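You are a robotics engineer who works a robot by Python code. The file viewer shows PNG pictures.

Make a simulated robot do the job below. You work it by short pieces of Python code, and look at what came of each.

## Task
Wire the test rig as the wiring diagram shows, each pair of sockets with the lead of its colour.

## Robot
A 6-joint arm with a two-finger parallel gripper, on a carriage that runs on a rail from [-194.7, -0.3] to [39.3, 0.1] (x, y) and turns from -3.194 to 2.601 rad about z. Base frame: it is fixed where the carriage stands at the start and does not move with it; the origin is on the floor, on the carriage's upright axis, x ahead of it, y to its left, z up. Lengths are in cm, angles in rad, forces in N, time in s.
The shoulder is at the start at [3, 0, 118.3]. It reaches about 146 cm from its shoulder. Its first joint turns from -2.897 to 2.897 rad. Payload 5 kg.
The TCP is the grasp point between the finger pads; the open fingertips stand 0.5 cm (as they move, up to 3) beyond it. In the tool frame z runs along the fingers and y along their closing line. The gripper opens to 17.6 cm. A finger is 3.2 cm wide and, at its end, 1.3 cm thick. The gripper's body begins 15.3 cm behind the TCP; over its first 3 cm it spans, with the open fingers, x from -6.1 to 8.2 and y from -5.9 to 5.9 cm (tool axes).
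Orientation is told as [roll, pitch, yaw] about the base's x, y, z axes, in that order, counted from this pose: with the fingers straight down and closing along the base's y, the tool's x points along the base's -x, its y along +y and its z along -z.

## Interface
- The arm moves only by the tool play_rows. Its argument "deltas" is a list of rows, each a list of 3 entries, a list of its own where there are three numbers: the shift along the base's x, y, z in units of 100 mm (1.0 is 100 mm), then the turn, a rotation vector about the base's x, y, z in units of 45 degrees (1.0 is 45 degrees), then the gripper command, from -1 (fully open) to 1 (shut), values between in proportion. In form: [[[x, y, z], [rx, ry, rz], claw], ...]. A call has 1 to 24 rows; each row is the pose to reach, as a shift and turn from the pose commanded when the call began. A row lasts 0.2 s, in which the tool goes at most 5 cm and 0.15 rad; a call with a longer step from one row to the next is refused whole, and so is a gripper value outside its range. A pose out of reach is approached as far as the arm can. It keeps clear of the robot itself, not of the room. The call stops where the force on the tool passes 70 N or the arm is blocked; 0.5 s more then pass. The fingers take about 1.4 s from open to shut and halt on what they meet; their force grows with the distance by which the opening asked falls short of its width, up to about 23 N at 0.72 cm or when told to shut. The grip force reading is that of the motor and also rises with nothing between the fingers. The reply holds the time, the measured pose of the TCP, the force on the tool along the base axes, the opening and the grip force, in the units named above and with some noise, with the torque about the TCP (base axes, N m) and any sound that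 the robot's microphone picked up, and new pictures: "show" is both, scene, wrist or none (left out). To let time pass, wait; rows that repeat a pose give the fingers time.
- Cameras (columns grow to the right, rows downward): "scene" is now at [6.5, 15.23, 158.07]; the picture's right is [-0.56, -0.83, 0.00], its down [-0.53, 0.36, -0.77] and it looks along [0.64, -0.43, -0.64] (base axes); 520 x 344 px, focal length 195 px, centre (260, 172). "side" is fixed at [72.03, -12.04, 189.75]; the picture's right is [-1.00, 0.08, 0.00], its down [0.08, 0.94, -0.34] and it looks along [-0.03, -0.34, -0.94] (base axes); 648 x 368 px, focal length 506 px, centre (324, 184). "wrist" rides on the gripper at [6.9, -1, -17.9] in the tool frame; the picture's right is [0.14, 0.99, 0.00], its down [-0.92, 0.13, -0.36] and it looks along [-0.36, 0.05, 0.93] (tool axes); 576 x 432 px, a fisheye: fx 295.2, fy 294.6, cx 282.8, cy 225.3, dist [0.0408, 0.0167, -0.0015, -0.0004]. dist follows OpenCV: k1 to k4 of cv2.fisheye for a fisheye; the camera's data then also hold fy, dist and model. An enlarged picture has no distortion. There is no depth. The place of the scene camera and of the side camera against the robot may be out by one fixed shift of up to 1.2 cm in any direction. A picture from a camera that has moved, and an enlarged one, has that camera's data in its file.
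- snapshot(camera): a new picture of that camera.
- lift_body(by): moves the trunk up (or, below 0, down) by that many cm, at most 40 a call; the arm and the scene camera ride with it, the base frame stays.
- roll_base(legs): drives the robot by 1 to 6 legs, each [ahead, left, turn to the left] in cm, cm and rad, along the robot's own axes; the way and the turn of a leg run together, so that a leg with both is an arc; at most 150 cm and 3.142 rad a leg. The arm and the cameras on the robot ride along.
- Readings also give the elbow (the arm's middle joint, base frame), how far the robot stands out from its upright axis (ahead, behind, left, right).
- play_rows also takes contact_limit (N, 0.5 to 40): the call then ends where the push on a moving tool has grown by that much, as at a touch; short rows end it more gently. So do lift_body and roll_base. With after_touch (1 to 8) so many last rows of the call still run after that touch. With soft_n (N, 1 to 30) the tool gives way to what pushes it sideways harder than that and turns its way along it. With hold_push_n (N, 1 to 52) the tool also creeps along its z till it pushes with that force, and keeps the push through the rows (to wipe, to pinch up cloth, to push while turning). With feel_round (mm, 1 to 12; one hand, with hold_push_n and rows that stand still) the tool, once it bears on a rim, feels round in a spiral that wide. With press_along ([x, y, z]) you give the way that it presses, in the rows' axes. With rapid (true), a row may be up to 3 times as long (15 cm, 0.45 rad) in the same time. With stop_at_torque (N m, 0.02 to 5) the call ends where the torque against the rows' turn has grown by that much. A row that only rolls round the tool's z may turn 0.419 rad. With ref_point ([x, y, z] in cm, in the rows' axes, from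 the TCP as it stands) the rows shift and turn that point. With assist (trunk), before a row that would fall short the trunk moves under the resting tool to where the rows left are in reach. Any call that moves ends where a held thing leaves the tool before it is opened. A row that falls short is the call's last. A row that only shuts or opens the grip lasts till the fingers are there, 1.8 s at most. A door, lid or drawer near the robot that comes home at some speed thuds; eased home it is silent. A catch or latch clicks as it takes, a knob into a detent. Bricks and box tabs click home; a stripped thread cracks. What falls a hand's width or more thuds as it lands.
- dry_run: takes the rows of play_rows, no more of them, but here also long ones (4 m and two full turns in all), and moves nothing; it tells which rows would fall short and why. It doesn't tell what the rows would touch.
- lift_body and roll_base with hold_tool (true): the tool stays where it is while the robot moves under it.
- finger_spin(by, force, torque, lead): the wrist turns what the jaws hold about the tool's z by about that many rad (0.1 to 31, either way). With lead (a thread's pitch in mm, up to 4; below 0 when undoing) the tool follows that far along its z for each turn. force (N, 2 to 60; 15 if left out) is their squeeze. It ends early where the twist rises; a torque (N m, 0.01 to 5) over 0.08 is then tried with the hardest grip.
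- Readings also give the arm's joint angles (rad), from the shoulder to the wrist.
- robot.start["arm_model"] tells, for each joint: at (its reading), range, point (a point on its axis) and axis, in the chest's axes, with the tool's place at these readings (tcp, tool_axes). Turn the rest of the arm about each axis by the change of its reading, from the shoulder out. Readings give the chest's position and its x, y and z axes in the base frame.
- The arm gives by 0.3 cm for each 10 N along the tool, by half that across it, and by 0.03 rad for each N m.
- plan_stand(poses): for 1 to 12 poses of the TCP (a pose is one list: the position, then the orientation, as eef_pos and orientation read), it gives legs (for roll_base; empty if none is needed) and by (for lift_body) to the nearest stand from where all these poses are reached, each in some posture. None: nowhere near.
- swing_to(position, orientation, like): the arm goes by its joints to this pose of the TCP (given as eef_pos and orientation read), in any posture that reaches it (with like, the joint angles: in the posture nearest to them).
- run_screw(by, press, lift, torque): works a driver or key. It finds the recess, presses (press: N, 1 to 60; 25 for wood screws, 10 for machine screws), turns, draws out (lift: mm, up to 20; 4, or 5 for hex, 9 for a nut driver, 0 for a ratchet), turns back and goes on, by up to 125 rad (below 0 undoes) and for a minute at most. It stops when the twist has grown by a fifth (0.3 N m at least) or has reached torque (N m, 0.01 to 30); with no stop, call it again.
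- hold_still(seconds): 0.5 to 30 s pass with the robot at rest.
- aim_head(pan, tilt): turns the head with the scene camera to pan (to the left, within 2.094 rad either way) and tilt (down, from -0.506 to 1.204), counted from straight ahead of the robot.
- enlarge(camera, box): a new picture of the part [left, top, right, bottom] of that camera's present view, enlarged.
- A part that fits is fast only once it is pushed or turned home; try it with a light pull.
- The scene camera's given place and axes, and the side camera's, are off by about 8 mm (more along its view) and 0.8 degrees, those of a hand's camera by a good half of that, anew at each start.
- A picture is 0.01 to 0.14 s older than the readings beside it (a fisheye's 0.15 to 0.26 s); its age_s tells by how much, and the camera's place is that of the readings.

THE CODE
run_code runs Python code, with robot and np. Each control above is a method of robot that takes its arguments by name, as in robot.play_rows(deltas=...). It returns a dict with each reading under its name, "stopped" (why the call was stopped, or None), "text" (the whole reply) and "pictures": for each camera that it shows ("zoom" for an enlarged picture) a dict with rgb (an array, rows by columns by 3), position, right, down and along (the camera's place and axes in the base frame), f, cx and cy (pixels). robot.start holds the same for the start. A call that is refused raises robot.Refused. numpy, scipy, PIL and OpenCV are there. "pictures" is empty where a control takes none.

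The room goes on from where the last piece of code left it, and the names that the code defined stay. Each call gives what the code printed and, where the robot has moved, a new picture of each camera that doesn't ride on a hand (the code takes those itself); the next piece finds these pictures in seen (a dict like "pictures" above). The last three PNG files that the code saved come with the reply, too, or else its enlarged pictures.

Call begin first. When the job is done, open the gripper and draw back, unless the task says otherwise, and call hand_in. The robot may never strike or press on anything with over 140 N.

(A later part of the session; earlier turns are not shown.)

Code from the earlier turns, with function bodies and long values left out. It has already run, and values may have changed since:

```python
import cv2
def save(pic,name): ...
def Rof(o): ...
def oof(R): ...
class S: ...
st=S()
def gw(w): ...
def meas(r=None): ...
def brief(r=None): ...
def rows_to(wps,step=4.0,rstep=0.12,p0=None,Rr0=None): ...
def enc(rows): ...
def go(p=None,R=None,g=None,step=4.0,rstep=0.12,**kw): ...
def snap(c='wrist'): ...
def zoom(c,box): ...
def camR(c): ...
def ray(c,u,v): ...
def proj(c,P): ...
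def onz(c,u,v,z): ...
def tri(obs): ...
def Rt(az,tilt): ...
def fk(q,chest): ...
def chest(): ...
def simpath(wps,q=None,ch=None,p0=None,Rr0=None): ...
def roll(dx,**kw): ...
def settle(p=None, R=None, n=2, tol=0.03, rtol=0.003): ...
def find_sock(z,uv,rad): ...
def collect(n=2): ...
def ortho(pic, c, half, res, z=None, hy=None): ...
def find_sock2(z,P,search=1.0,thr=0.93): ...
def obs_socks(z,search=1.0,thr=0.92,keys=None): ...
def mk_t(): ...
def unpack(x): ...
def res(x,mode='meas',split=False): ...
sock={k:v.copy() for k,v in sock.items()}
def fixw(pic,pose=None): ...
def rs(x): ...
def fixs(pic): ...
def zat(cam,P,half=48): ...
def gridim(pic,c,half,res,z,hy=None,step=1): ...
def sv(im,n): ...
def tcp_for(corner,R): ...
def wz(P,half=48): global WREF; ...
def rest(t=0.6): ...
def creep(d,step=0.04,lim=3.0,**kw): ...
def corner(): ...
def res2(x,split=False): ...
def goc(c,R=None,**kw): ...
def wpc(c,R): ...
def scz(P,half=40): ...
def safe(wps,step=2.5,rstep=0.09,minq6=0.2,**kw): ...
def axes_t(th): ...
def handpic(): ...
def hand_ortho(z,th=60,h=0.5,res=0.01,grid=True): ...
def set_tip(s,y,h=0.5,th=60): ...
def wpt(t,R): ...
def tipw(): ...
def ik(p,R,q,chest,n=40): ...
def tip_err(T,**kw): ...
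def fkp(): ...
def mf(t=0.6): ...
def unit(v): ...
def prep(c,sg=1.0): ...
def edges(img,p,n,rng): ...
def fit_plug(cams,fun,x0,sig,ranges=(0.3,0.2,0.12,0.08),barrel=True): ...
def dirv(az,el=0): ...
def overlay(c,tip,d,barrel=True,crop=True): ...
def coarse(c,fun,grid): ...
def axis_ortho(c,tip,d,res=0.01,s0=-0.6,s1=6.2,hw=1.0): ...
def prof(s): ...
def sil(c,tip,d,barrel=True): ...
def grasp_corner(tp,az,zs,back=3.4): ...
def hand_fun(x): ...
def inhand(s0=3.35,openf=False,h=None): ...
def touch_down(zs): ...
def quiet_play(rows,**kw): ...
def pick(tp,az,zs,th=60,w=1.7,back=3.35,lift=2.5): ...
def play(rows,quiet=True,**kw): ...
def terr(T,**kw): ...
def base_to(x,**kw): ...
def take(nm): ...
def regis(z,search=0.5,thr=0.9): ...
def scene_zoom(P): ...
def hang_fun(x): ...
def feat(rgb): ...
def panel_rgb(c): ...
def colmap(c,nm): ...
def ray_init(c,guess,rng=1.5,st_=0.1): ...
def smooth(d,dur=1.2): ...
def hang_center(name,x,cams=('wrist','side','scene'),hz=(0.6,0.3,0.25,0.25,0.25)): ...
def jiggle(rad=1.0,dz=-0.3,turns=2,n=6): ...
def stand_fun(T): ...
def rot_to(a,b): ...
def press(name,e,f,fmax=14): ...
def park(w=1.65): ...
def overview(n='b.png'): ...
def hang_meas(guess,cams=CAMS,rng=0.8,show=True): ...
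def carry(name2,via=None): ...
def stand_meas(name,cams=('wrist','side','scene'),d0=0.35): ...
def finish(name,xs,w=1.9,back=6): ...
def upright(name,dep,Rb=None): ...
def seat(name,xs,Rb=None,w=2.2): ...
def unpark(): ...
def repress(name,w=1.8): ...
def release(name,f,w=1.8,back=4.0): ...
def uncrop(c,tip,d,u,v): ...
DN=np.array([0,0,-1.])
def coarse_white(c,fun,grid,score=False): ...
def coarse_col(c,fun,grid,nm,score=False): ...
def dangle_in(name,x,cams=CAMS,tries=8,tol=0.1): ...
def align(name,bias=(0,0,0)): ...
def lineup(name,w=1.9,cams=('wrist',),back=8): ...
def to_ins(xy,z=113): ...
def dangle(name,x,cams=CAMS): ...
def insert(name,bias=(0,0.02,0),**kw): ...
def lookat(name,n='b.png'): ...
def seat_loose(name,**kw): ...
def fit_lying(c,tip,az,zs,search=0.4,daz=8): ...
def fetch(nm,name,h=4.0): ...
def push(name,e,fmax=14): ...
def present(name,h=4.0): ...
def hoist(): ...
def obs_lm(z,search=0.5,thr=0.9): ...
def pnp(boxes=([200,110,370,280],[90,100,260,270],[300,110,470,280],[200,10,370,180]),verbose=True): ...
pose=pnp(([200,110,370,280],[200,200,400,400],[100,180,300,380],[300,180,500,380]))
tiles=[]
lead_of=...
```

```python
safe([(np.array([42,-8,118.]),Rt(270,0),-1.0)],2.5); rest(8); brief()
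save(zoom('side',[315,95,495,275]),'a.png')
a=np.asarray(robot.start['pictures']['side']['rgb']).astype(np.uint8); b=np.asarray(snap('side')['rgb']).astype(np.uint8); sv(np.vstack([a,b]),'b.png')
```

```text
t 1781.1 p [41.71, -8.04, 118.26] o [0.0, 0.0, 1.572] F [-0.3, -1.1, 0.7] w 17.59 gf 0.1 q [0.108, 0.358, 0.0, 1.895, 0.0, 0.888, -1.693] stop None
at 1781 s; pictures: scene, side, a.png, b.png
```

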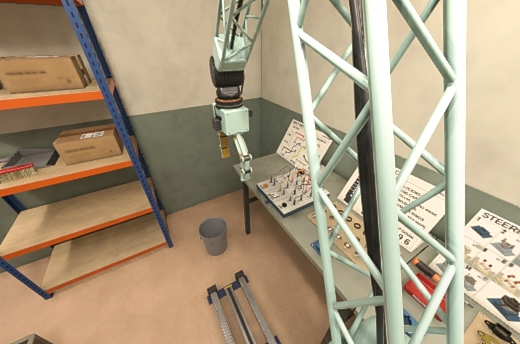

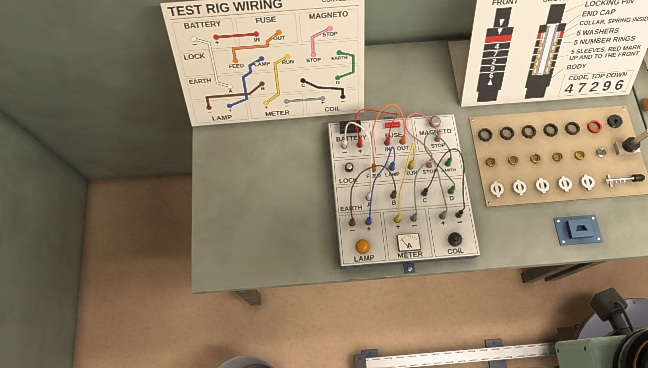

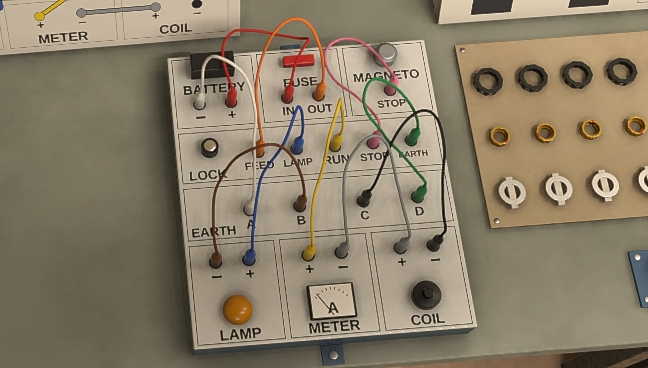

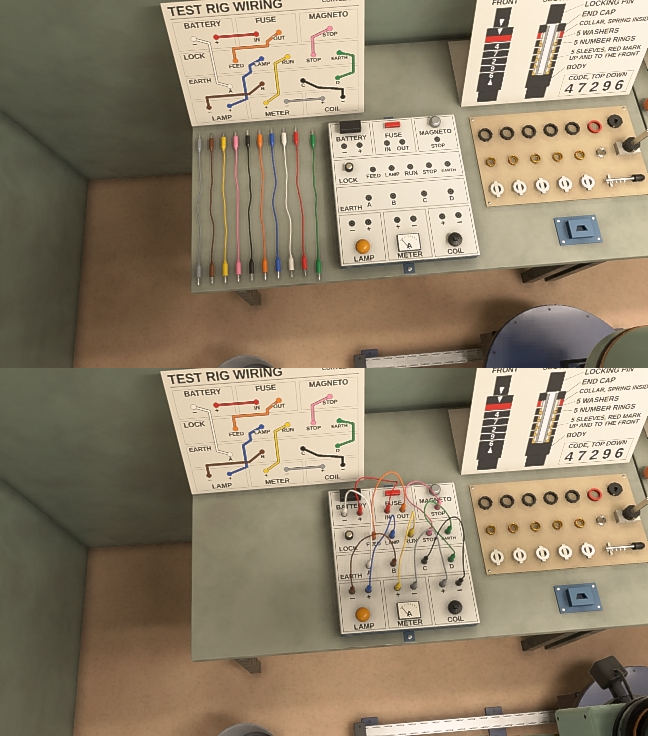

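Request:
hand_in()

```text
Handed in.
```

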